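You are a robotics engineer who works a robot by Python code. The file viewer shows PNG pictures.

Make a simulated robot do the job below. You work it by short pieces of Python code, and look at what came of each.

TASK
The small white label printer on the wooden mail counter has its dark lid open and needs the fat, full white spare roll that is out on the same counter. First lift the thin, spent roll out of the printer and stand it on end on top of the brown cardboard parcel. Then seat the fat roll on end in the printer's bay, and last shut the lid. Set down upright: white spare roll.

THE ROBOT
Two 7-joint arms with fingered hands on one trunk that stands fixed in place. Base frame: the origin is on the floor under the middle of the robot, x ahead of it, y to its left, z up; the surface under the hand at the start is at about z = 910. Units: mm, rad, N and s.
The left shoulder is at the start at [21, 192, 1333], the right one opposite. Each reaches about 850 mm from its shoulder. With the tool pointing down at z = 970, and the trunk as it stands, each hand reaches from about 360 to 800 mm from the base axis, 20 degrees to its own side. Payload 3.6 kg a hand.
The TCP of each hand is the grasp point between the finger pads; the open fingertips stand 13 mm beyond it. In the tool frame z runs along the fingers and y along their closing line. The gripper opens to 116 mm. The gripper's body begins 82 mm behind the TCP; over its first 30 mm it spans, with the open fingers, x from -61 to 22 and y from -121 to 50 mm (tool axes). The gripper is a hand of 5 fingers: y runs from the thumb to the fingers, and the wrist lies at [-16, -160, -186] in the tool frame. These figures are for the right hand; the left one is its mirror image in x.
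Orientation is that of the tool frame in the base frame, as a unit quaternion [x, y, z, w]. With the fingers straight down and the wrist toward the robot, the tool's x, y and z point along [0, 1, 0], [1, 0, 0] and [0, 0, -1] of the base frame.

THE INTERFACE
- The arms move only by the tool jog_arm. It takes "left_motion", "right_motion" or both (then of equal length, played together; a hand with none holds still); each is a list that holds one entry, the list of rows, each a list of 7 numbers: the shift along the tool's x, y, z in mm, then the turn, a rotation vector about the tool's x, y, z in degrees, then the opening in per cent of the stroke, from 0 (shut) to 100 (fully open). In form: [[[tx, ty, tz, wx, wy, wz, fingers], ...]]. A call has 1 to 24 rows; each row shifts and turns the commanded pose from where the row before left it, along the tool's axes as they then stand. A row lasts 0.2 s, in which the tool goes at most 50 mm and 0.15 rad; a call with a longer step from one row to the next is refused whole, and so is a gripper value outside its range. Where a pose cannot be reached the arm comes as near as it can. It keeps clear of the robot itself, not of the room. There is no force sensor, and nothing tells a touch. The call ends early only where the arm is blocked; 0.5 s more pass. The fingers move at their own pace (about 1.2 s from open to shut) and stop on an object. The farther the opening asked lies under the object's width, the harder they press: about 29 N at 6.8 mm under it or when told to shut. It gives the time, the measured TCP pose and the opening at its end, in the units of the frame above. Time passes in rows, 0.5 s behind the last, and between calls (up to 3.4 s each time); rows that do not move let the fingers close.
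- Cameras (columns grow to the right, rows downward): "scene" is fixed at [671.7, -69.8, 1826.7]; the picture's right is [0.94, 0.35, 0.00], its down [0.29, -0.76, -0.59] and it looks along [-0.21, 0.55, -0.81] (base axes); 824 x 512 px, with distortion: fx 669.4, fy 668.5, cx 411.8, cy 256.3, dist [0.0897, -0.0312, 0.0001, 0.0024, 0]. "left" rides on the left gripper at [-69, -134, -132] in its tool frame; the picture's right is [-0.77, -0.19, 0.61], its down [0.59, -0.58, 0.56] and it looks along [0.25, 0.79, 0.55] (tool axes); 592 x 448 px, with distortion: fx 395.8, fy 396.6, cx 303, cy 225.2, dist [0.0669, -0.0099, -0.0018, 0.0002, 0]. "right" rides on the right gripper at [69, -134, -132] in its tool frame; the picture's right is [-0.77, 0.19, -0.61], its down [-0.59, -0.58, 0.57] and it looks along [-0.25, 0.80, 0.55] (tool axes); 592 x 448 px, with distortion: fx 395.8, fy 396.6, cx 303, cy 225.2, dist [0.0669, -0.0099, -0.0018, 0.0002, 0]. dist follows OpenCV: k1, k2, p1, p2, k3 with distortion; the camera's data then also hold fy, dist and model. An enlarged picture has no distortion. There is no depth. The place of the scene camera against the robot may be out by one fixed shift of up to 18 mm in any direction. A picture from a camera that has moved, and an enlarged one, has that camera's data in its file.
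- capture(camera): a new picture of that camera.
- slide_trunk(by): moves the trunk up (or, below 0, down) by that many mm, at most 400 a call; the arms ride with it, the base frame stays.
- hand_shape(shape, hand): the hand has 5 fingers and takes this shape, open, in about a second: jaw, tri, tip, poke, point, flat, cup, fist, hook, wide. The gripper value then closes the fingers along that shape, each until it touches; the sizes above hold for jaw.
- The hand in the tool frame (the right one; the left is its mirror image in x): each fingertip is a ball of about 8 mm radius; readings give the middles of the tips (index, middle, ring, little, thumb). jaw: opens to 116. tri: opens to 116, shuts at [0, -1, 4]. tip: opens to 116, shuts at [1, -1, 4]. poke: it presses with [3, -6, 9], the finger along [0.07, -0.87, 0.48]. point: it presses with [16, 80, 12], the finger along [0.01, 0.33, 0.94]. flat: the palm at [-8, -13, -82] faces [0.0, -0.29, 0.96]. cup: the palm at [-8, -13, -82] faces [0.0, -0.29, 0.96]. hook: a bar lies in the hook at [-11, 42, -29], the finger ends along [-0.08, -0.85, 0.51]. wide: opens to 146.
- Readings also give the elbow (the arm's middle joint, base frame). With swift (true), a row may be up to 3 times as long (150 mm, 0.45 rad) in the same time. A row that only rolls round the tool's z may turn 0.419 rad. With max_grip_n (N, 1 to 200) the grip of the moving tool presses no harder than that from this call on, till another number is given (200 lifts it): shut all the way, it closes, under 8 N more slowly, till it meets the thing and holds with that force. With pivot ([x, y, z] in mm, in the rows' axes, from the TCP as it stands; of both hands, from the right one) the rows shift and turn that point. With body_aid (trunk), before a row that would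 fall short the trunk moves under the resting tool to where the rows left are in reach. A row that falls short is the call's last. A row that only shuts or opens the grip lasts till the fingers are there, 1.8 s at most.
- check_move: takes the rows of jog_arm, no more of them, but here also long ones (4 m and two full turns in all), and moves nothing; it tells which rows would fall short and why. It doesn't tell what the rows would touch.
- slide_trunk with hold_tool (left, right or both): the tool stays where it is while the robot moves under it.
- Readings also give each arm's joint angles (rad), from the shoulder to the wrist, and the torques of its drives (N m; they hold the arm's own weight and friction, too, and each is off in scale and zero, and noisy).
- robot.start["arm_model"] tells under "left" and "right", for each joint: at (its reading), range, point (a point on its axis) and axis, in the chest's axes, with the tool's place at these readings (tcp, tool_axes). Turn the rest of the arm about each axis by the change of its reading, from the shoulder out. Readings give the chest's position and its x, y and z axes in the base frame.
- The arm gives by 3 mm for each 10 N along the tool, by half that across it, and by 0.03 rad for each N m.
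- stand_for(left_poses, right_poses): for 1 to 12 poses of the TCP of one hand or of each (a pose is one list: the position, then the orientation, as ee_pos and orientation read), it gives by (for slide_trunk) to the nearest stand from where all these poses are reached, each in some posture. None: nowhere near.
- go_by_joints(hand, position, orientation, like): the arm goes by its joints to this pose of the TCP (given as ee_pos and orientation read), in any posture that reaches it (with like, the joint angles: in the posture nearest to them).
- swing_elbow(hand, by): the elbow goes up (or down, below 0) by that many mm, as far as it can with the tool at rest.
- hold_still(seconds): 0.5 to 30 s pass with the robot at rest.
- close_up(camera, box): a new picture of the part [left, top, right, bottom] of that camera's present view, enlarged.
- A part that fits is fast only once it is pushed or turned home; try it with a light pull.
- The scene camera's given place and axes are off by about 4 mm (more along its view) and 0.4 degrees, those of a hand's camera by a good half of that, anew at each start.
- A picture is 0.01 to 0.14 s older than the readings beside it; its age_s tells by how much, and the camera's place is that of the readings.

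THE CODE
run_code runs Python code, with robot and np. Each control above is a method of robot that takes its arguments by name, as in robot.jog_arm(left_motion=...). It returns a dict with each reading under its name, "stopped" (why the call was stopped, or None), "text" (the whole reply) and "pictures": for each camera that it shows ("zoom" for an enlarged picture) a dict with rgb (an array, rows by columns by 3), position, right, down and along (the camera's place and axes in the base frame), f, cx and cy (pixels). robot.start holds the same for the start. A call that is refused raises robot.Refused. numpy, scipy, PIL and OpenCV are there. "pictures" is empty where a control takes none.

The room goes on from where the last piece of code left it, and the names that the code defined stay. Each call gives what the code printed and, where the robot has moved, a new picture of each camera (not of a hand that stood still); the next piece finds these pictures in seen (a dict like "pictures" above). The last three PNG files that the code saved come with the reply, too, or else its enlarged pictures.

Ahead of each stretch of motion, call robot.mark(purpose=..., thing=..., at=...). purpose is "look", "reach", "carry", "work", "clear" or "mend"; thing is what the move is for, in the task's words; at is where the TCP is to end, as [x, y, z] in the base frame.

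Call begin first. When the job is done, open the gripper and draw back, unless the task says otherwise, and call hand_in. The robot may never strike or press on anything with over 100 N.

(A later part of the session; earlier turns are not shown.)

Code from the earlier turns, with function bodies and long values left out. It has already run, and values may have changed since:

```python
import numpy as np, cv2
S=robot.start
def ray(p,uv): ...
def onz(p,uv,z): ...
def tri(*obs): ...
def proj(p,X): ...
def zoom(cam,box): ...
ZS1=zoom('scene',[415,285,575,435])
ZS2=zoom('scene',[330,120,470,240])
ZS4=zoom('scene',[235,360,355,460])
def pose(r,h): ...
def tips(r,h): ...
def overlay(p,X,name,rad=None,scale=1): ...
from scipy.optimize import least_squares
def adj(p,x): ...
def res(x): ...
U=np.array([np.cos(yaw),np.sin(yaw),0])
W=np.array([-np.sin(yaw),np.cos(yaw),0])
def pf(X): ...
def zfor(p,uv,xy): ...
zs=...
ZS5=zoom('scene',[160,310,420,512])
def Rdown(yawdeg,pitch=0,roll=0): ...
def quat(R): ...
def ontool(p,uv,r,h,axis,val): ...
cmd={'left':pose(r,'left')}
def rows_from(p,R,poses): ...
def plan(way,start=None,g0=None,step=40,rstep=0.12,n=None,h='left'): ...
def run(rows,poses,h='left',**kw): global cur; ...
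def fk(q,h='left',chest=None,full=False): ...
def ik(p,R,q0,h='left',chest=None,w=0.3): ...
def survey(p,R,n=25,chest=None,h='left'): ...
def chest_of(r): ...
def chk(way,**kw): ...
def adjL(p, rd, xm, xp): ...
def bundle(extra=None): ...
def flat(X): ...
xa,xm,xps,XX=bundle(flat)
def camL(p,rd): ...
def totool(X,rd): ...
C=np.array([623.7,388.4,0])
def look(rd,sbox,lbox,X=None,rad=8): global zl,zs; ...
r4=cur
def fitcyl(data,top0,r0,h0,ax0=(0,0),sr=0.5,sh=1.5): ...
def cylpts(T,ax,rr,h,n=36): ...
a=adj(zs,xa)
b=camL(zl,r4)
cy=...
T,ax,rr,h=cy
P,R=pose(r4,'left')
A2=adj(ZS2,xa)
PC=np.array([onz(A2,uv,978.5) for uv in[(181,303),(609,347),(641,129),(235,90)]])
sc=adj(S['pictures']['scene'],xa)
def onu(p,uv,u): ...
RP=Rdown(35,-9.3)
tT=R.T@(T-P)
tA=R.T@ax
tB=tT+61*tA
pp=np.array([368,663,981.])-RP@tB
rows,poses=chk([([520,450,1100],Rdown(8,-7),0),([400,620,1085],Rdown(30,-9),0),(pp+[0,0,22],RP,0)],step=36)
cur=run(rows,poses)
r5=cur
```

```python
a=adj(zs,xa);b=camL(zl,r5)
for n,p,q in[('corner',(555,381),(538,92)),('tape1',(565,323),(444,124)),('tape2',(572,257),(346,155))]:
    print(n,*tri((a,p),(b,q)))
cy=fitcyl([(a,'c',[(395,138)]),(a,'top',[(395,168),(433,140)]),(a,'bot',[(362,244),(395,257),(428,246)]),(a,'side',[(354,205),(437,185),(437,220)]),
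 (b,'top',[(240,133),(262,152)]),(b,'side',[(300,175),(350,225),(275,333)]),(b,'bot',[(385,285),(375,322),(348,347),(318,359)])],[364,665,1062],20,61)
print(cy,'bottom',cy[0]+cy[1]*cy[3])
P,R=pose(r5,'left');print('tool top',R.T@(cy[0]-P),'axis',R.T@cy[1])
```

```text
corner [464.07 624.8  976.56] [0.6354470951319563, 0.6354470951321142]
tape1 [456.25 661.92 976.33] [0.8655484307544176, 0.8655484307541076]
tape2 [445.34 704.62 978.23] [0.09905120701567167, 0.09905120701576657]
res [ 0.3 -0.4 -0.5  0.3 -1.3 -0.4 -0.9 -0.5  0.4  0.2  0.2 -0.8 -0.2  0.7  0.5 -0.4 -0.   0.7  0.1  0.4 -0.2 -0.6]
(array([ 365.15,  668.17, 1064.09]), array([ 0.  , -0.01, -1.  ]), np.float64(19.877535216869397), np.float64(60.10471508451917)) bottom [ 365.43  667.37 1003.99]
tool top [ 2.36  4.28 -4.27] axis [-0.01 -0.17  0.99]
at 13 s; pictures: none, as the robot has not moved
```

```python
cmd['left']=(pose(cur,'left')[0],RP)
rows,poses=plan([(cmd['left'][0]+[0,0,-27.5],RP,0)],n=5)
cur=run(rows,poses);r6=cur
look(cur,[350,110,450,195],[200,190,500,448])
```

```text
stopped None | pos [ 366.6  661.9 1034.7] err [ 3.  -2.3  3. ] roterr [-0.19 -0.11  0.07] open 35.0
tips [[-0.3, 26.6, 4.7], [9.1, -20.0, -45.0], [26.1, -24.6, -64.9], [37.9, -26.8, -72.1], [-1.0, -26.2, 3.8]] 
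q [-0.559, 1.075, 0.476, 1.792, 0.553, -0.67, 0.744] tau [1.39, 12.13, 7.19, 3.75, -0.31, 0.73, -0.15] elbow [-80.2, 464.6, 1221.5] chest [7.8, 25.4, 1336.8]
tips [[ 388.92  677.11 1034.45]
 [ 346.5   646.64 1026.63]] 
in printer frame [  34.91  370.48 1034.45] [ -16.71  378.48 1026.63]
at 14 s; pictures: scene, right, left, a.png, b.png
```

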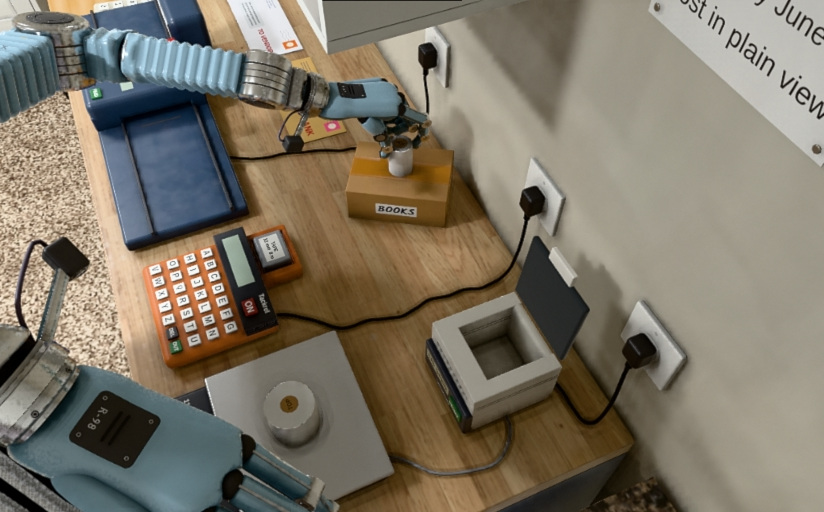

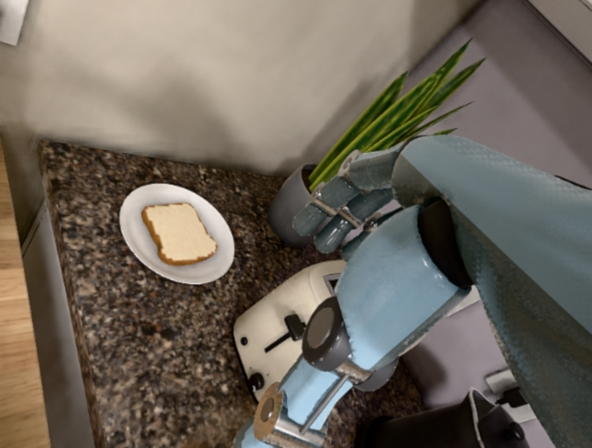

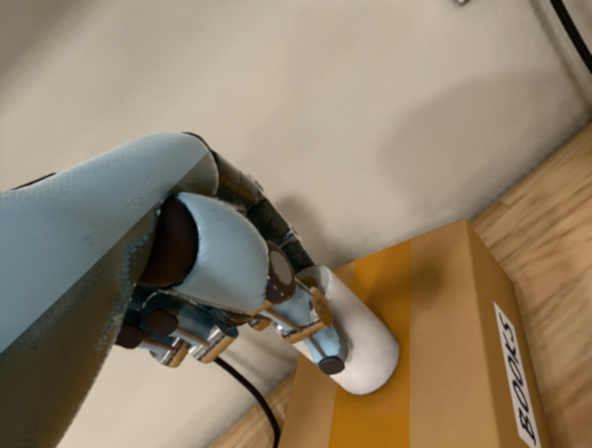

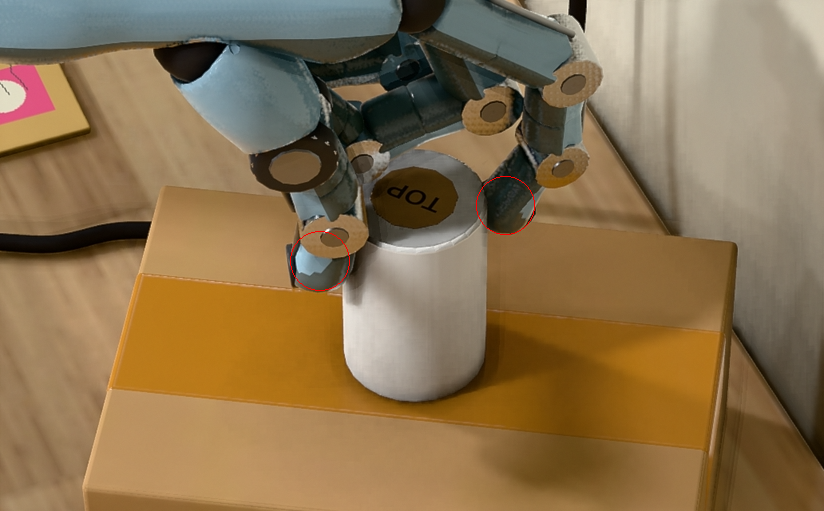

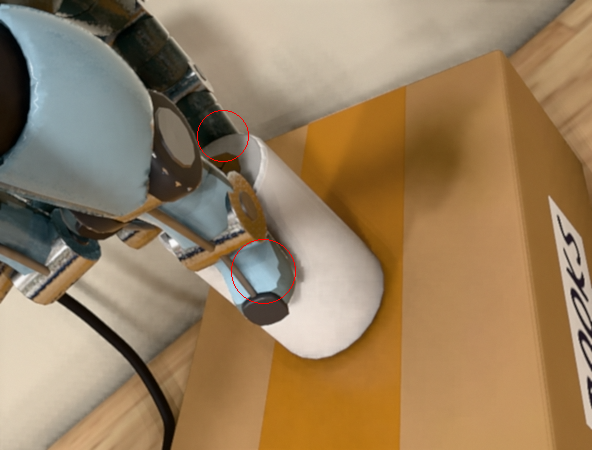

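```python
A4=adj(ZS4,xa);F=onz(A4,(382,226),1004);print(F,[np.linalg.norm(onz(A4,uv,1004)-F) for uv in[(251,240),(512,215),(395,108),(370,352)]])
cmd['left']=(np.array([366.9,661.4,1033.3]),RP)
for yw in(-30,-40,-50):
    RF=Rdown(yw,-10);fw=np.array([np.cos(np.radians(yw)),np.sin(np.radians(yw)),0])
    gp=F-2.1*fw+[0,0,-8.5]
    rows,poses=chk([([365,658,1075],RP,58),([375,520,1110],Rdown(12,-10),70),([388,290,1095],Rdown(yw+8,-10),78),(gp+[0,0,38],RF,78),(gp,RF,78)],g0=55)
    CH=chest_of(r6);print(ik(gp,RF,np.array([0.4,1.0,-0.8,2.1,0.5,-0.9,1.2])))
```

```text
[ 394.71  205.8  1004.  ] [np.float64(32.71502838195947), np.float64(32.614007008817495), np.float64(32.38951001433955), np.float64(33.08657024148752)]
16 every row is in reach
(array([ 0.03,  1.37, -0.64,  2.32,  0.11, -0.45,  1.02]), np.float64(0.0008108895422829145))
17 every row is in reach
(array([ 0.19,  1.47, -0.8 ,  2.24,  0.23, -0.21,  0.92]), np.float64(0.0007202291306238235))
19 every row is in reach
(array([ 0.52,  1.55, -1.17,  2.14,  0.2 ,  0.03,  0.95]), np.float64(0.0013951091334914963))
at 14 s; pictures: scene
```

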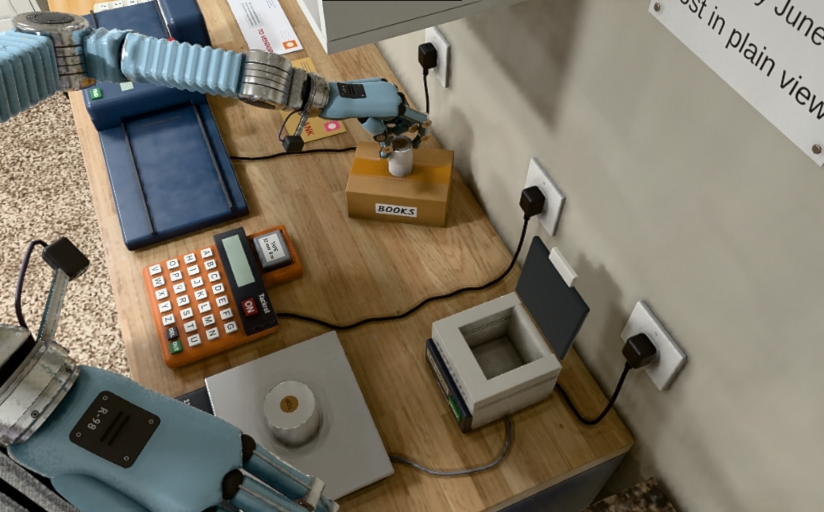

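```python
robot.mark(purpose='clear',thing='thin spent roll',at=[365,658,1078])
p0=cmd['left'][0]
rows,poses=plan([([365.5,659,1078],RP,58)],g0=54,n=4)
rows=[[0,0,0,0,0,0,54]]+rows
cur=run(rows,poses)
yw=-33;RF=Rdown(yw,-10);fw=np.array([np.cos(np.radians(yw)),np.sin(np.radians(yw)),0])
gp=F-2.1*fw+[0,0,-8.5]
rows,poses=chk([([372,540,1105],Rdown(14,-10),70),([388,290,1090],Rdown(yw+8,-10),78),(gp+[0,0,34],RF,78)])
robot.mark(purpose='reach',thing='fat white spare roll',at=gp.tolist())
cur=run(rows,poses);r7=cur
def curpose(p):
    # TCP pose from the hand camera's data in a picture
    s=S['pictures']['left'];P0,R0_=pose(S,'left')
    M0=np.stack([s['right'],s['down'],s['along']],1);M=np.stack([p['right'],p['down'],p['along']],1)
    R=M@(R0_.T@M0).T; return np.array(p['position'])-R@(R0_.T@(s['position']-P0)),R
def look(rd,sbox,lbox):
    global zs,zl,a,b,rr_
    zs=zoom('scene',sbox);zl=zoom('left',lbox)
    P,R=curpose(zl);rr_=dict(rd);rr_['left_ee_pos']=P;rr_['left_orientation']=quat(R)
    T=tips(rr_,'left')[[0,4]];a=adj(zs,xa);b=camL(zl,rr_)
    overlay(a,T,'a.png',8);overlay(b,T,'b.png',8)
    print('TCP now',P,'tips',T,'\nin printer frame',pf(T[0]),pf(T[1]))
look(cur,[220,330,380,460],[200,190,500,448])
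```

```text
stopped None | pos [ 365.6  659.9 1077.2] err [ 0.1  0.9 -0.8] roterr [-0.19 -0.11  0.07] open 66.9
tips [[0.0, 41.0, 5.3], [8.7, -20.5, -40.6], [25.0, -27.5, -52.4], [36.4, -28.7, -60.2], [-0.6, -42.4, 5.1]] 
q [-0.625, 1.145, 0.576, 1.855, 0.639, -0.735, 0.757] tau [1.56, 12.2, 8.18, 3.63, -0.41, 0.85, -0.18] elbow [-81.7, 474.2, 1248.5] chest [7.9, 25.9, 1336.8]
14 every row is in reach
stopped None | pos [ 390.2  210.  1029.1] err [-2.75  3.06 -0.4 ] roterr [-0.42 -0.07  0.31] open 93.5
tips [[-0.1, 51.8, 5.4], [8.7, -20.5, -40.6], [25.0, -27.5, -52.4], [36.4, -28.7, -60.2], [0.2, -54.6, 5.5]] 
q [-0.241, 1.293, -0.213, 2.36, 0.71, -0.452, 0.382] tau [4.32, 8.9, 6.03, 4.74, -0.03, 1.21, -0.15] elbow [3.6, 488.7, 1236.6] chest [18.3, 12.6, 1331.3]
TCP now [ 388.81  210.37 1028.52] tips [[ 432.07  181.65 1032.45]
 [ 344.92  239.63 1013.36]] 
in printer frame [-281.59  -13.15 1032.45] [-303.12   89.29 1013.36]
at 20 s; pictures: scene, left, a.png, b.png
```

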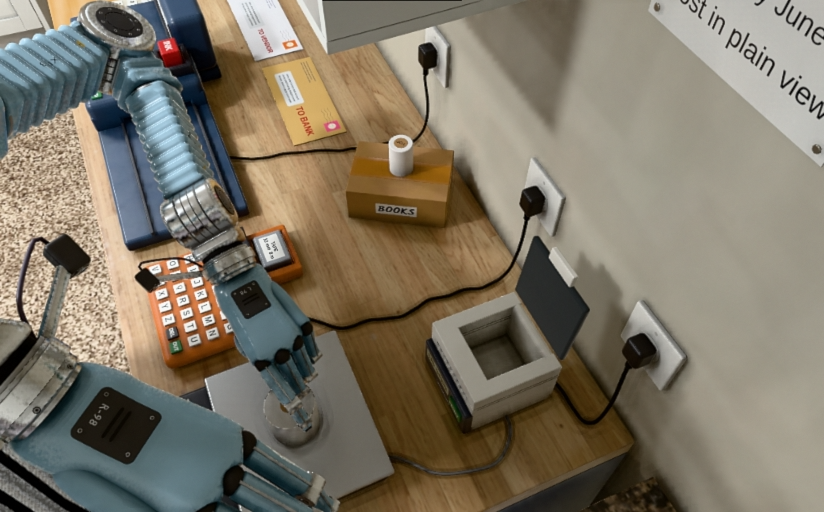

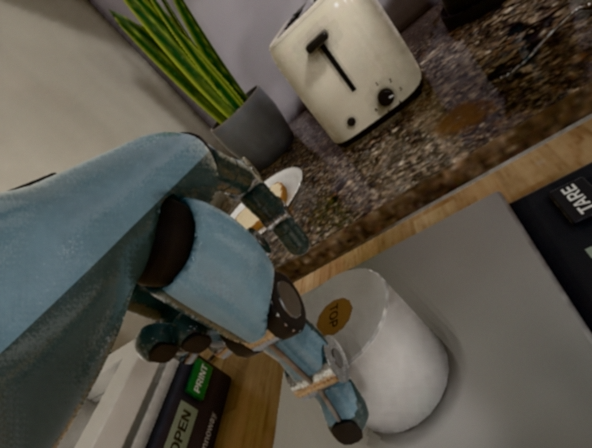

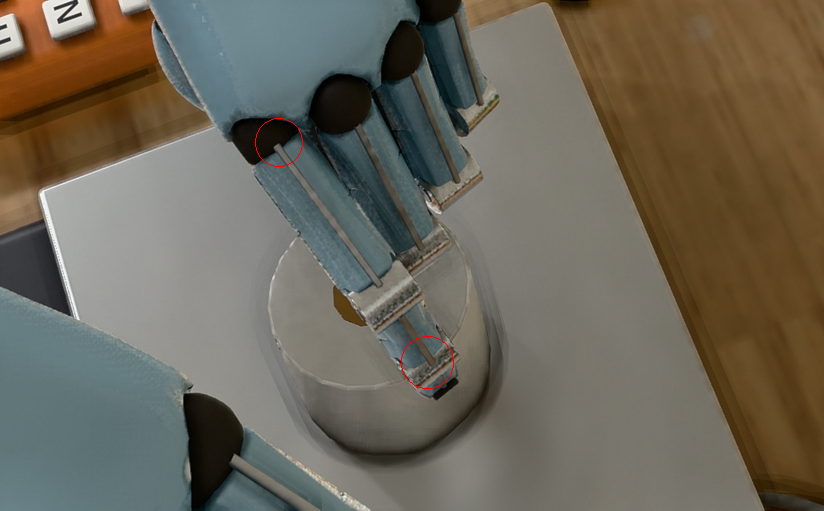

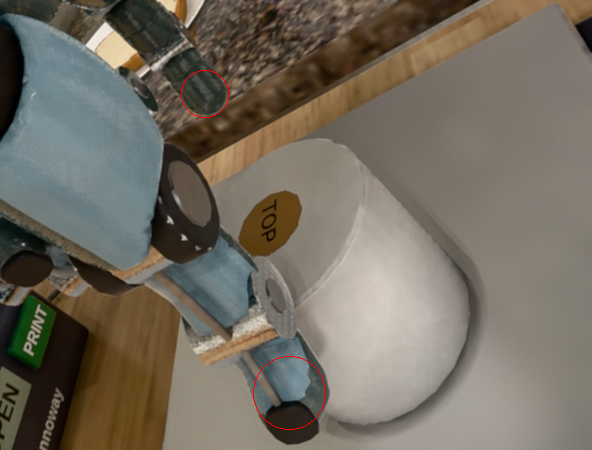

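```python
print(tri((A4,(382,226)),(b,(270,223))))
cyF=fitcyl([(A4,'c',[(382,226)]),(A4,'top',[(251,240),(511,215),(395,108),(370,352)]),(A4,'bot',[(400,438),(330,417),(520,378)]),
 (b,'c',[(270,223)]),(b,'top',[(315,139),(360,175),(350,245),(305,298),(250,166)]),(b,'side',[(400,200),(450,264)]),(b,'bot',[(469,310),(448,375),(400,414),(355,424)])],F,33,61)
print(cyF,'bottom',cyF[0]+cyF[1]*cyF[3])
print('scale corner',tri((adj(ZS5,xa),(675,413)),(b,(205,250))) , onz(b,(558,5),943))
print('index tip in scene vs reading', totool(tri((a,(432,372)),(b,(205,92)))[0],rr_))
print(robot.check_move(left_motion=[[[0,0,0,0,0,0,78]]])['text'])
```

```text
(array([ 395.6 ,  205.26, 1006.43]), [0.28054552307660674, 0.28054552307661274])
res [-0.3  0.3  0.2  0.3 -0.4 -0.3  0.4 -0.   1.  -0.   0.2 -0.7  0.4 -0.6 -1.   0.2  0.2 -0.8  0.8 -0.9 -0.2 -0.3 -0.6  0.1 -0.9 -0.7]
(array([ 395.62,  205.26, 1006.11]), array([ 0.01,  0.01, -1.  ]), np.float64(32.55231197853395), np.float64(59.97645862152374)) bottom [396.41 205.6  946.14]
scale corner (array([542.76, 205.28, 919.3 ]), [7.116532399709464, 7.116532399709491]) [407.87  55.26 943.  ]
index tip in scene vs reading [-0.09 54.67  6.75]
every row is in reach
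left fingertips at the last pose, as now bent (base frame): [[436.0, 179.0, 1033.0], [375.0, 230.0, 1065.0], [376.0, 248.0, 1075.0], [380.0, 260.0, 1082.0], [348.0, 237.0, 1014.0]]
at 20 s; pictures: scene
```

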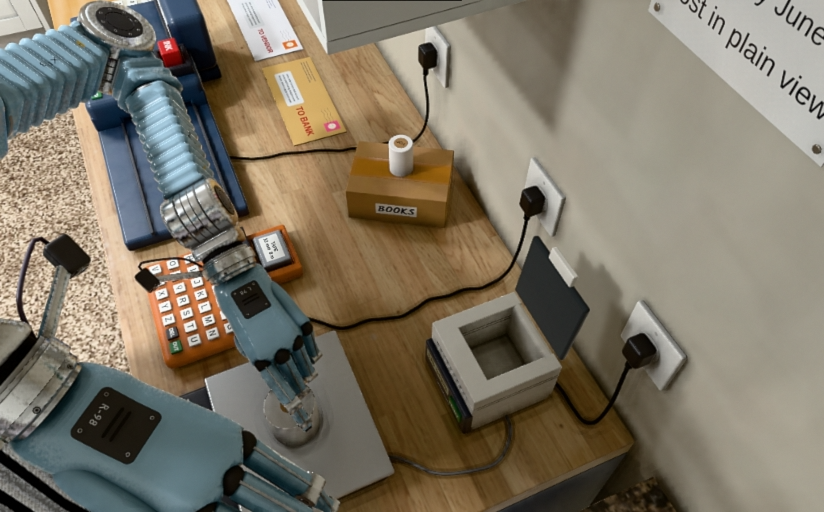

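```python
F=np.array([395.7,205.3,1006.]);gp=F-2.1*fw+[0,0,-9]
rows,poses=plan([(gp,RF,74)],n=5)
cur=run(rows,poses);r8=cur
look(cur,[230,345,350,455],[220,210,470,430])
print('roll top in tool',totool(tri((A4,(382,226)),(b,proj(b,F)[0]))[0],rr_))
overlay(b,cylpts(F,np.array([0,0,-1.]),32.6,60),'c.png')
```

```text
stopped None | pos [395.5 207.2 996.4] err [ 1.56  0.76 -0.6 ] roterr [-0.37  0.08  0.33] open 87.0
tips [[-0.2, 51.3, 5.5], [9.1, -21.0, -40.8], [25.0, -27.5, -52.4], [36.3, -29.1, -60.1], [-0.1, -51.9, 4.1]] 
q [-0.213, 1.215, -0.298, 2.29, 0.661, -0.428, 0.33] tau [3.93, 8.59, 4.87, 5.53, 0.2, 0.79, -0.14] elbow [2.9, 481.0, 1211.6] chest [17.6, 10.5, 1333.6]
TCP now [394.96 206.27 996.25] tips [[437.81 177.77 999.97]
 [352.9  233.93 982.99]] 
in printer frame [-280.22  -19.94  999.97] [-301.42   79.64  982.99]
roll top in tool [-0.59  2.73 -9.52]
at 22 s; pictures: scene, right, left, a.png, b.png, c.png
```

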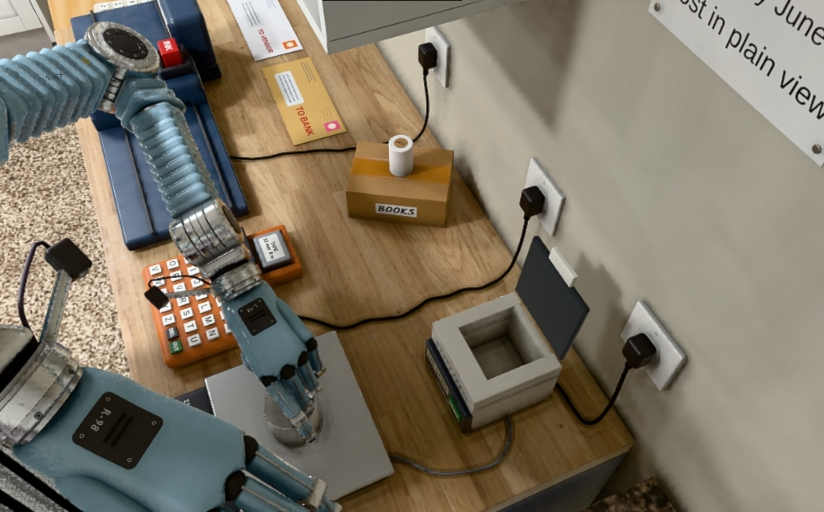

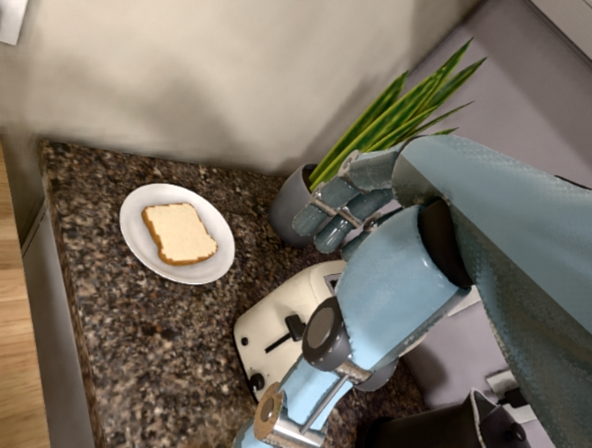

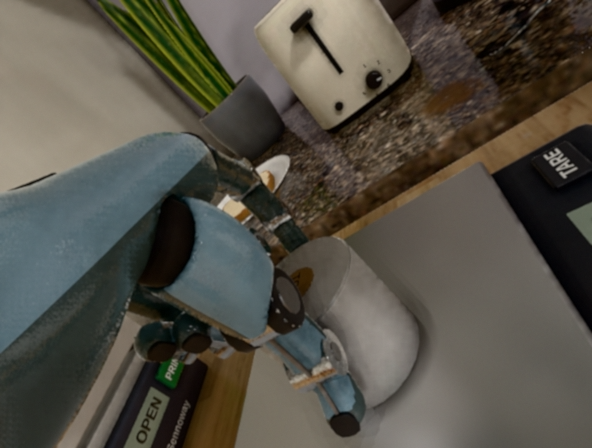

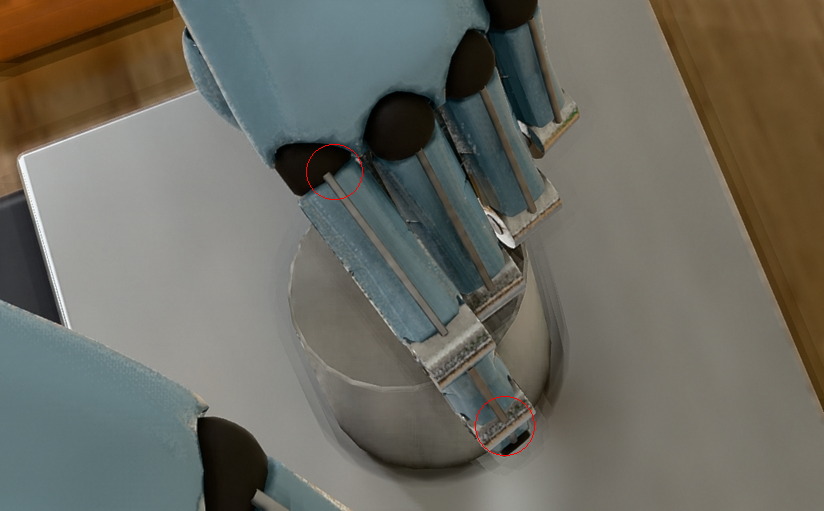

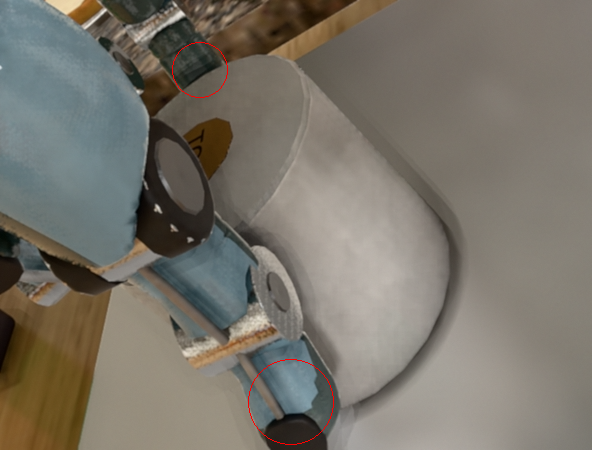

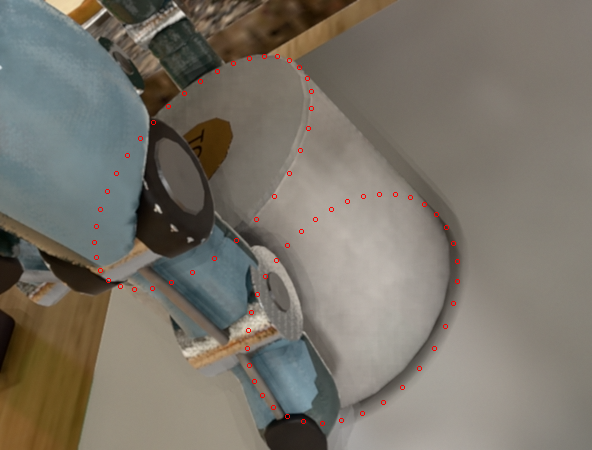

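```python
g2=gp-1.0*fw
p2=[(g2,RF,67),(g2,RF,0)]
cur=run(rows_from(gp,RF,p2),p2,max_grip_n=20);r9=cur
look(cur,[230,345,350,455],[220,210,470,430])
overlay(b,cylpts(F,np.array([0,0,-1.]),32.6,60),'c.png')
```

```text
stopped None | pos [393.5 206.7 995. ] err [ 0.4  -0.29 -2.  ] roterr [-0.27 -0.11  0.26] open 68.2
tips [[-0.3, 40.5, 5.3], [9.1, -19.8, -53.4], [25.6, -26.2, -65.6], [37.6, -26.9, -72.1], [0.1, -40.7, 6.6]] 
q [-0.225, 1.215, -0.295, 2.292, 0.66, -0.422, 0.33] tau [4.41, 8.69, 6.4, 5.81, -0.01, 1.47, -0.14] elbow [5.1, 483.9, 1212.3] chest [18.8, 10.7, 1332.6]
TCP now [392.44 207.84 996.36] tips [[426.37 185.18 998.29]
 [359.99 229.29 982.68]] 
in printer frame [-283.18   -6.63  998.29] [-299.61   71.35  982.68]
at 24 s; pictures: scene, left, a.png, b.png, c.png
```

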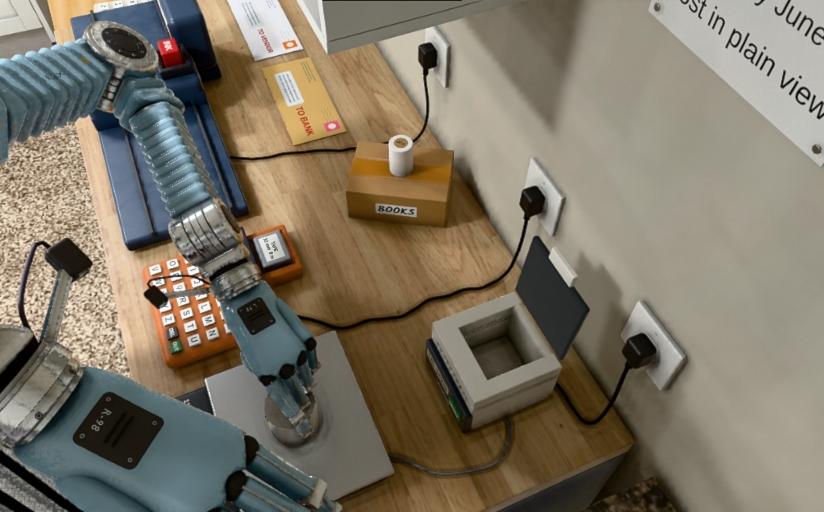

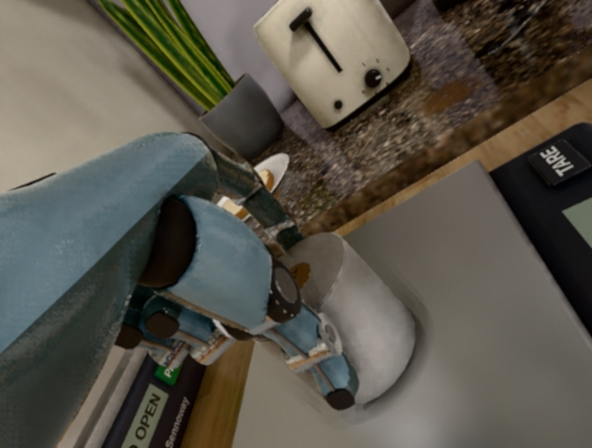

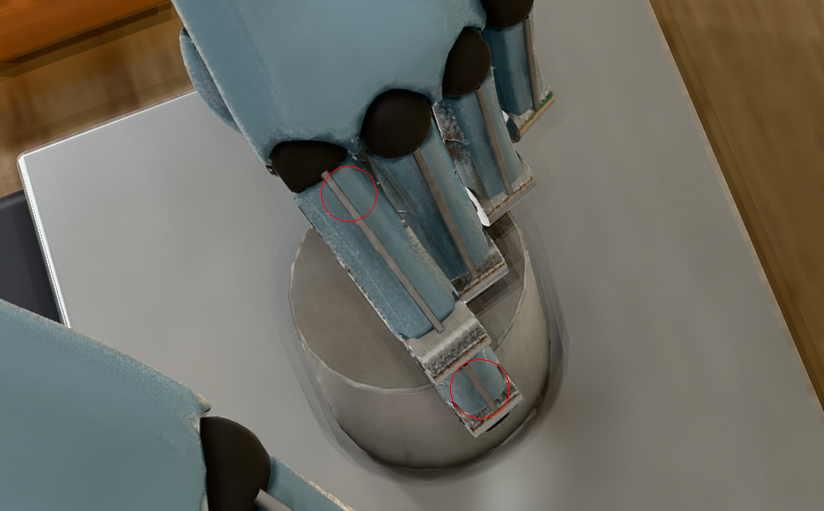

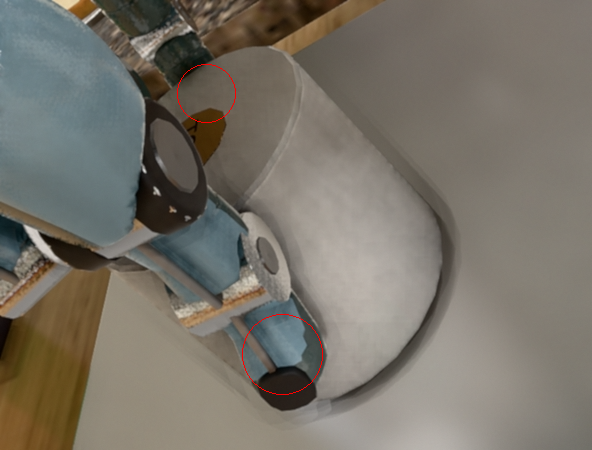

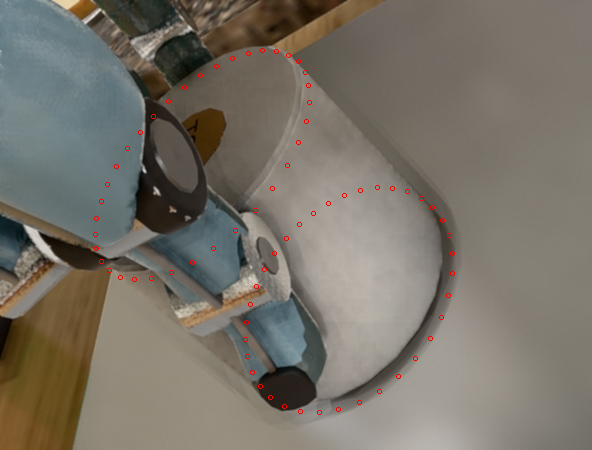

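```python
robot.mark(purpose='carry',thing='fat white spare roll',at=[622,388,986])
rows,poses=plan([(g2+[2,1,30],RF,0),(g2+[20,14,68],Rdown(-28,-10),0)],step=24)
cur=run(rows,poses);r10=cur
look(cur,[230,310,380,450],[220,210,470,430])
```

```text
stopped None | pos [ 411.6  221.1 1063.9] err [-1.5   0.11 -1.1 ] roterr [-0.35  0.08 -0.14] open 68.2
tips [[-0.3, 40.5, 5.3], [9.6, -19.7, -56.0], [25.9, -25.0, -65.6], [37.6, -26.9, -72.1], [0.1, -40.7, 6.6]] 
q [-0.213, 1.297, -0.103, 2.4, 0.719, -0.583, 0.497] tau [4.93, 8.66, 6.9, 4.06, -0.21, 1.43, -0.21] elbow [13.0, 495.1, 1241.1] chest [18.7, 10.8, 1332.6]
TCP now [ 411.71  220.42 1064.73] tips [[ 447.52  200.88 1066.75]
 [ 377.5   238.87 1050.96]] 
in printer frame [-257.09  -10.27 1066.75] [-280.41   65.91 1050.96]
at 26 s; pictures: scene, left, a.png, b.png
```

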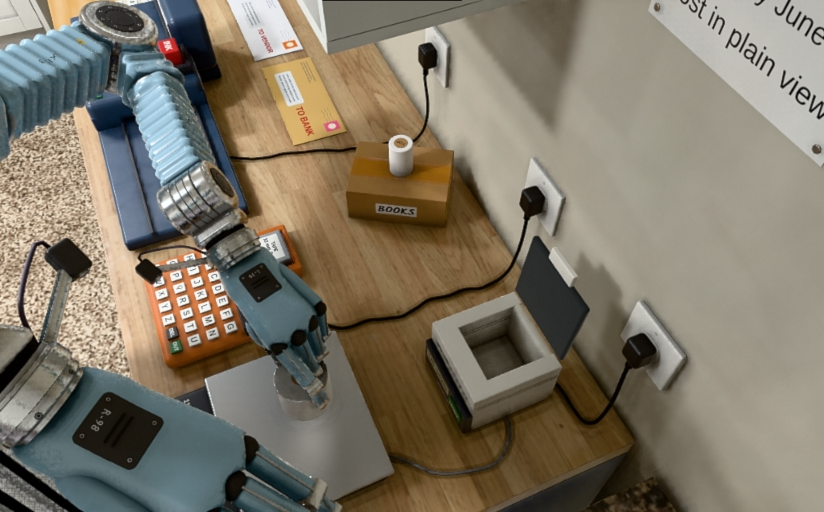

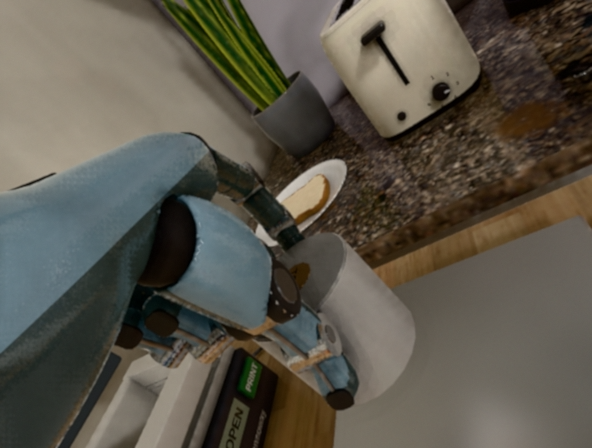

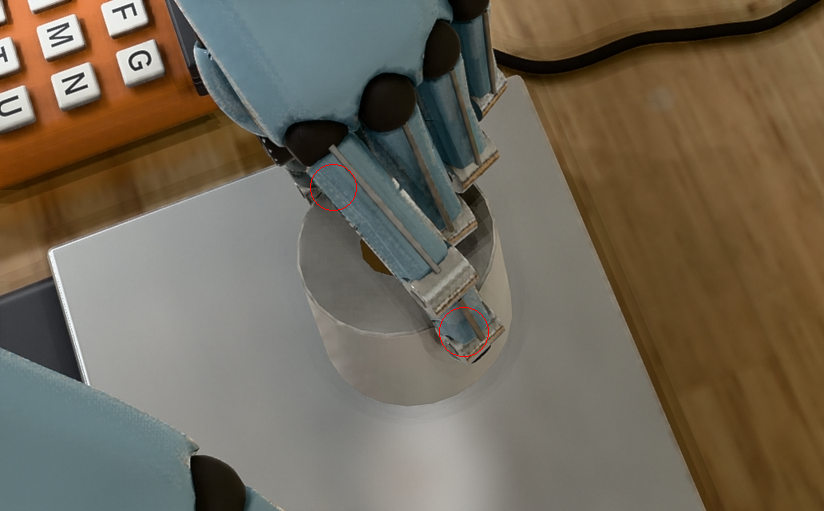

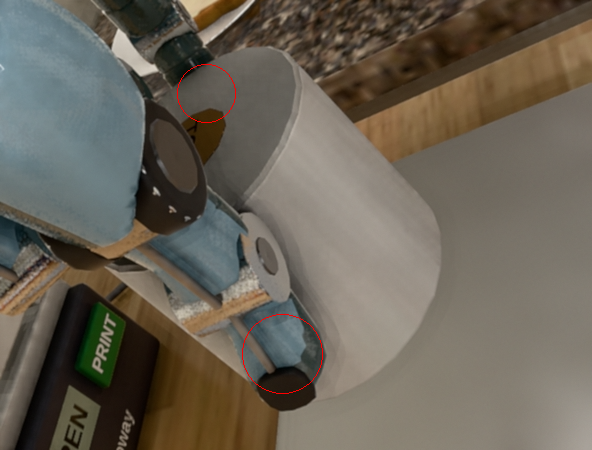

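```python
cyF=fitcyl([(a,'top',[(298,255),(325,311),(385,334),(494,230),(483,280),(315,203)]),(a,'bot',[(340,374),(405,406),(460,393)]),(a,'side',[(315,320),(503,265)]),
 (b,'top',[(268,46),(300,72),(293,135),(255,192),(215,62)]),(b,'side',[(355,122),(405,178),(200,352)]),(b,'bot',[(441,255),(420,325),(380,372),(330,398)])],[413,220,1074],32.6,60)
print(cyF);P,R=pose(rr_,'left');tT=R.T@(cyF[0]-P);tA=R.T@cyF[1];print('tool top',tT,'axis',tA,np.degrees(np.arcsin(tA[:2])))
tilt=float(np.degrees(np.arcsin(tA[1])))
RB=Rdown(-0.5,tilt);print(RB@tA)
hov=np.array([C[0],C[1],1008+60+18])-RB@tT;print(hov)
rows,poses=chk([([500,300,1092],Rdown(-14,-11),0),(hov+[-25,-12,8],RB,0),(hov,RB,0)],step=34)
print(robot.check_move(left_motion=[rows+rows_from(hov,RB,[(hov+[0,0,-95],RB,0)])])['text'])
```

```text
res [-0.1 -0.3 -0.2 -0.5 -0.2 -0.4  0.3  0.4  0.3  0.6 -0.4  0.1 -0.1  0.4 -0.3 -0.7  0.5  0.2  1.7 -0.5 -0.4 -0.4 -0.6  0.  -1.3]
(array([ 415.97,  218.24, 1076.15]), array([-0.01,  0.  , -1.  ]), np.float64(32.60784684385711), np.float64(57.97951008979562))
tool top [  0.09   6.75 -10.38] axis [-0.   -0.19  0.98] [ -0.11 -10.66]
[-0. -0. -1.]
[ 618.99  388.35 1074.55]
10 every row is in reach
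every row is in reach
left fingertips at the last pose, as now bent (base frame): [[660.0, 388.0, 982.0], [589.0, 399.0, 1030.0], [582.0, 415.0, 1038.0], [579.0, 427.0, 1045.0], [580.0, 389.0, 966.0]]
at 26 s; pictures: scene
```

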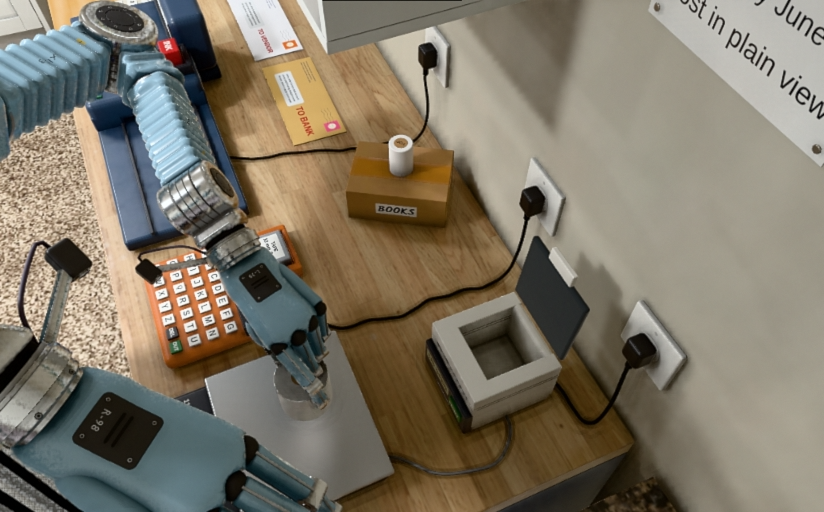

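```python
cur=run(rows,poses);r11=cur
look(cur,[435,255,585,390],[220,210,480,448])
overlay(b,np.array([C+43.3*(i*U+j*W)+[0,0,1008] for i in(-1,1) for j in(-1,1)]),'c.png')
```

```text
stopped None | pos [ 618.6  389.6 1073.7] err [-0.39  1.25 -0.85] roterr [-0.37 -0.13  0.14] open 68.2
tips [[-0.3, 40.5, 5.3], [9.6, -19.7, -56.0], [25.9, -25.0, -65.6], [37.6, -26.9, -72.1], [0.1, -40.7, 6.6]] 
q [0.361, 1.131, -0.279, 1.682, 0.749, -0.709, 0.496] tau [12.41, 12.57, 8.77, 4.63, -0.28, 1.32, -0.16] elbow [134.6, 464.0, 1207.6] chest [18.9, 10.7, 1332.6]
TCP now [ 616.96  388.52 1074.66] tips [[ 657.71  387.72 1077.24]
 [ 578.29  389.08 1060.36]] 
in printer frame [  23.78  -24.33 1077.24] [ -31.92   32.31 1060.36]
at 29 s; pictures: scene, left, a.png, b.png, c.png
```

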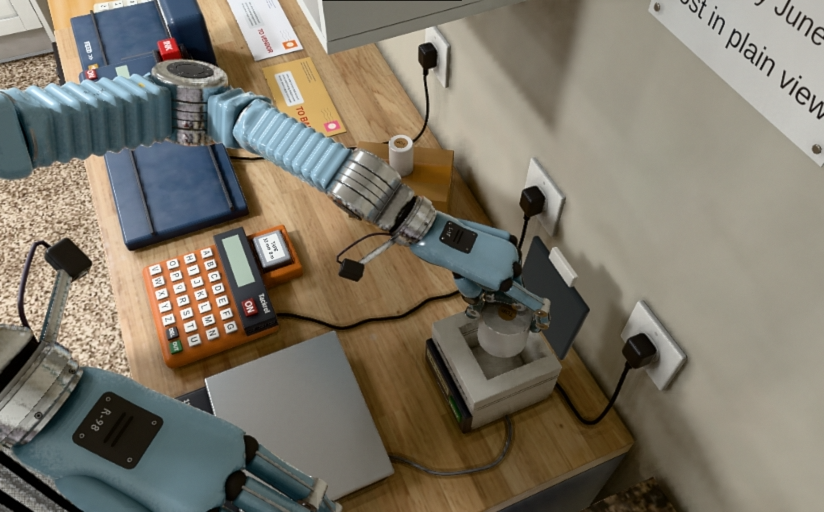

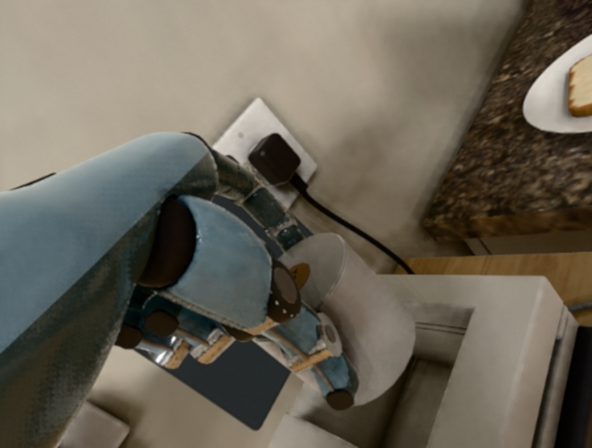

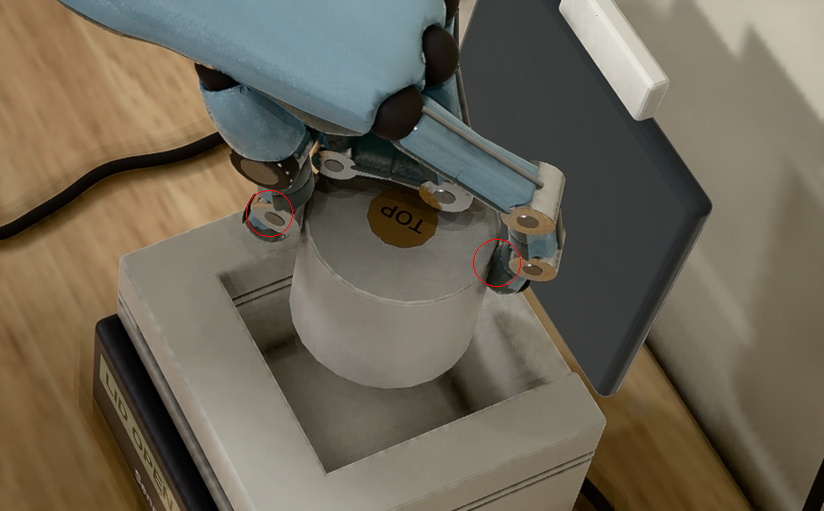

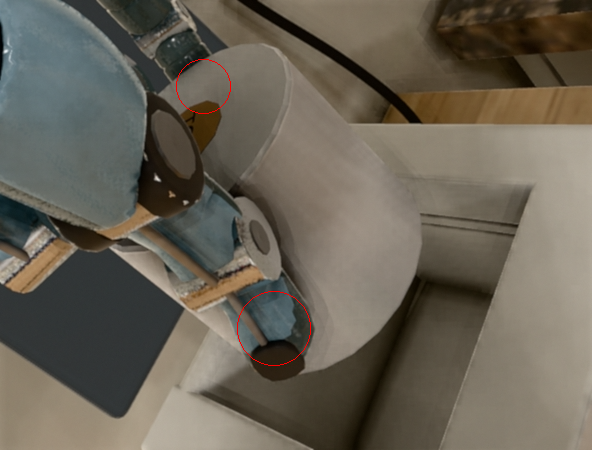

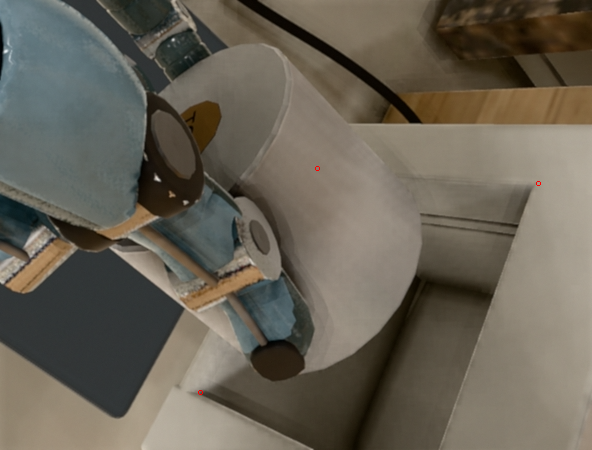

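```python
cyF=fitcyl([(a,'c',[(403,216)]),(a,'top',[(312,245),(350,288),(410,302),(465,284),(493,245)]),(a,'bot',[(297,333),(330,373),(385,388),(440,374),(466,350)]),(a,'side',[(296,265),(478,315)]),
 (b,'top',[(260,43),(291,70),(284,128),(250,175),(205,60)]),(b,'side',[(345,118),(390,170),(200,326)]),(b,'bot',[(421,245),(400,305),(362,348),(315,372)])],[623,388,1086],32.6,59)
print(cyF,'top pf',pf(cyF[0]),'bot pf',pf(cyF[0]+cyF[1]*cyF[3]))
P,R=pose(rr_,'left');print('tool top',R.T@(cyF[0]-P),'axis',R.T@cyF[1])
X,e=tri((a,(328,474)),(b,(534,185)));print('inFR',pf(X),e)
print('inFL',pf(onz(a,(219,274),X[2])),'inBR',pf(onz(a,(577,373),X[2])))
X,e=tri((a,(274,218)),(b,(259,235)));print('tIP disc',X,e)
X,e=tri((a,(262,172)),(b,(172,143)));print('tMCP disc',X,e)
for n,uv,xv in[('iPIP',(528,222),-11),('iDIP',(533,269),-10),('itip',(508,269),0),('ttip',(266,217),0)]:
    t=ontool(a,uv,rr_,'left',0,xv);print(n,t,P+R@t)
print('floor corner FR... ',zfor(b,(425,281),C+43.3*U-43.3*W), 'BL',zfor(adj(ZS1,xa),(455,165),C+43.3*U+43.3*W))
```

```text
res [ 0.2 -0.5 -0.3  0.1  0.8  0.1 -0.6 -1.1  0.7  1.6  0.7  0.2  0.3 -0.3 -0.1 -0.1 -0.4  0.6 -0.6 -0.1  0.2 -0.3  1.5 -0.7 -0.6 -0.4 -0.2  0.6 -0.1]
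(array([ 623.4 ,  388.97, 1085.12]), array([ 0., -0., -1.]), np.float64(32.89053225075094), np.float64(58.91255668882617)) top pf [   0.19    0.62 1085.12] bot pf [   0.29    0.45 1026.21]
tool top [ 0.51  8.33 -9.03] axis [ 0.   -0.19  0.98]
inFR [ -42.16  -43.18 1007.47] [0.4015010565541988, 0.40150105655419127]
inFL [ -42.56   43.69 1007.47] inBR [  56.92  -43.68 1007.47]
tIP disc [ 582.78  376.78 1079.62] [0.6093135636747771, 0.6093135636749076]
tMCP disc [ 577.54  372.46 1112.47] [0.8010244855039339, 0.80102448550389]
iPIP [-11.    55.65 -38.98] [ 663.94  377.04 1123.63]
iDIP [-10.    56.03 -10.97] [ 669.7   377.91 1096.21]
itip [ 0.   44.12  8.1 ] [ 661.81  387.96 1075.19]
ttip [  0.   -42.18   9.45] [ 577.38  388.98 1057.28]
floor corner FR...  [684.71 388.63 931.5 ] BL [624.18 449.63 931.35]
at 29 s; pictures: none, as the robot has not moved
```

```python
rows,poses=plan([([617.9,388.2,1060],RB,0),([617.9,388.2,987],RB,0)],step=20)
print(len(rows))
cur=run(rows,poses);r12=cur
look(cur,[440,290,570,400],[220,190,480,440])
```

```text
7
stopped None | pos [616.6 387.7 985.8] err [-1.3 -0.5 -1.2] roterr [-0.3  -0.2   0.05] open 68.1
tips [[-0.3, 40.5, 5.3], [9.6, -19.7, -56.0], [25.9, -25.0, -65.6], [37.6, -26.9, -72.1], [1.0, -41.2, 4.6]] 
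q [0.304, 0.981, -0.325, 1.536, 0.63, -0.55, 0.445] tau [11.65, 11.25, 7.34, 6.24, 0.0, 1.27, -0.15] elbow [131.7, 441.1, 1166.1] chest [19.1, 10.8, 1332.6]
TCP now [616.84 387.94 986.32] tips [[657.61 387.15 988.82]
 [577.29 389.4  973.96]] 
in printer frame [ 23.31 -24.66 988.82] [-32.4   33.24 973.96]
at 30 s; pictures: scene, left, a.png, b.png
```

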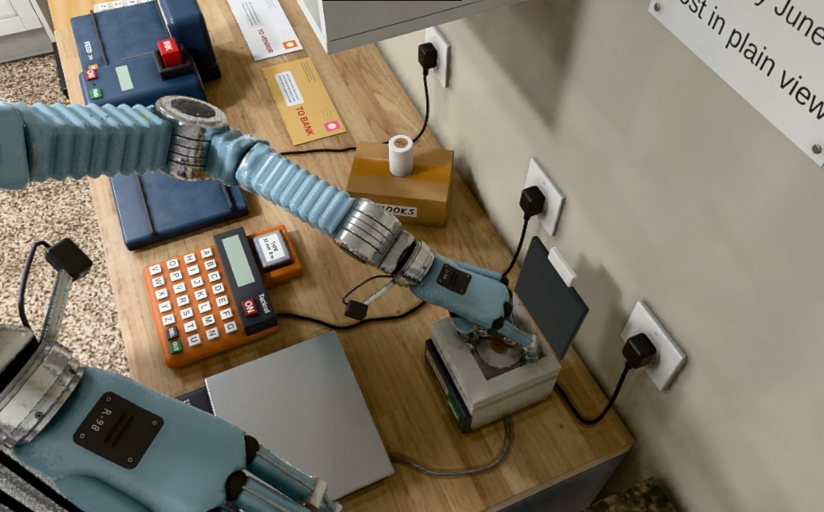

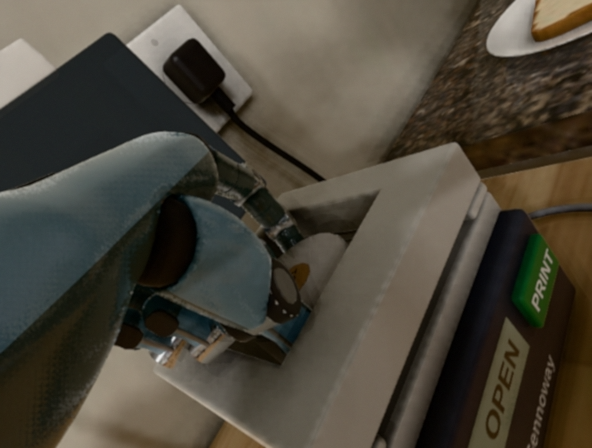

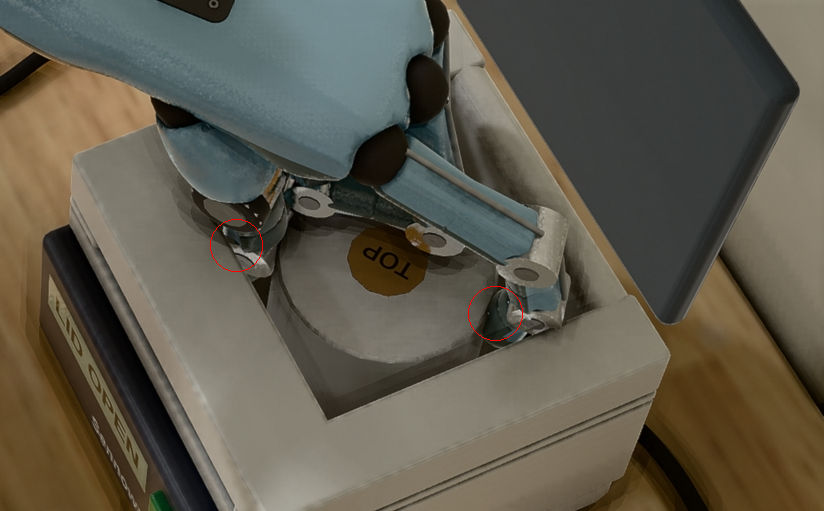

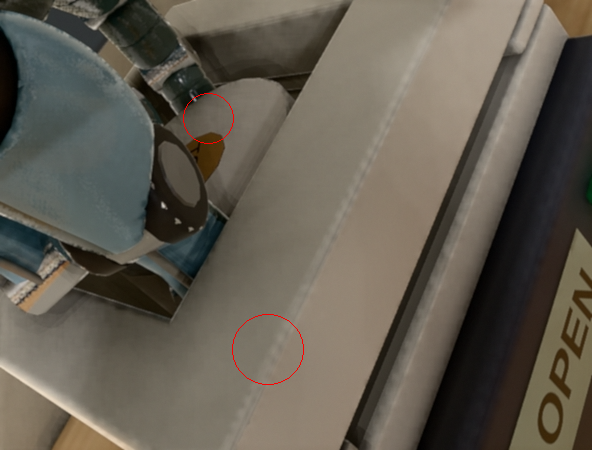

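```python
print('roll top',zfor(a,(388,259),[623,388.4]))
rows,poses=plan([([618.4,388.4,981.8],RB,0)],n=2)
cur=run(rows,poses);r13=cur
look(cur,[440,290,570,400],[220,190,480,440])
```

```text
roll top [623.23 388.42 997.11]
stopped None | pos [618.9 388.4 981.5] err [ 0.5  0.  -0.3] roterr [-0.46 -0.02 -0.09] open 68.1
tips [[-0.3, 40.5, 5.3], [9.6, -19.7, -56.0], [25.9, -25.0, -65.6], [37.6, -26.9, -72.1], [1.0, -41.2, 4.6]] 
q [0.305, 0.974, -0.328, 1.522, 0.625, -0.543, 0.442] tau [10.04, 10.42, 6.04, 5.22, 0.14, 0.96, -0.12] elbow [131.3, 440.9, 1164.1] chest [18.4, 10.5, 1332.7]
TCP now [616.58 387.78 982.55] tips [[657.34 386.97 985.13]
 [577.05 389.27 970.12]] 
in printer frame [ 22.99 -24.6  985.13] [-32.66  33.32 970.12]
at 31 s; pictures: scene, left, a.png, b.png
```

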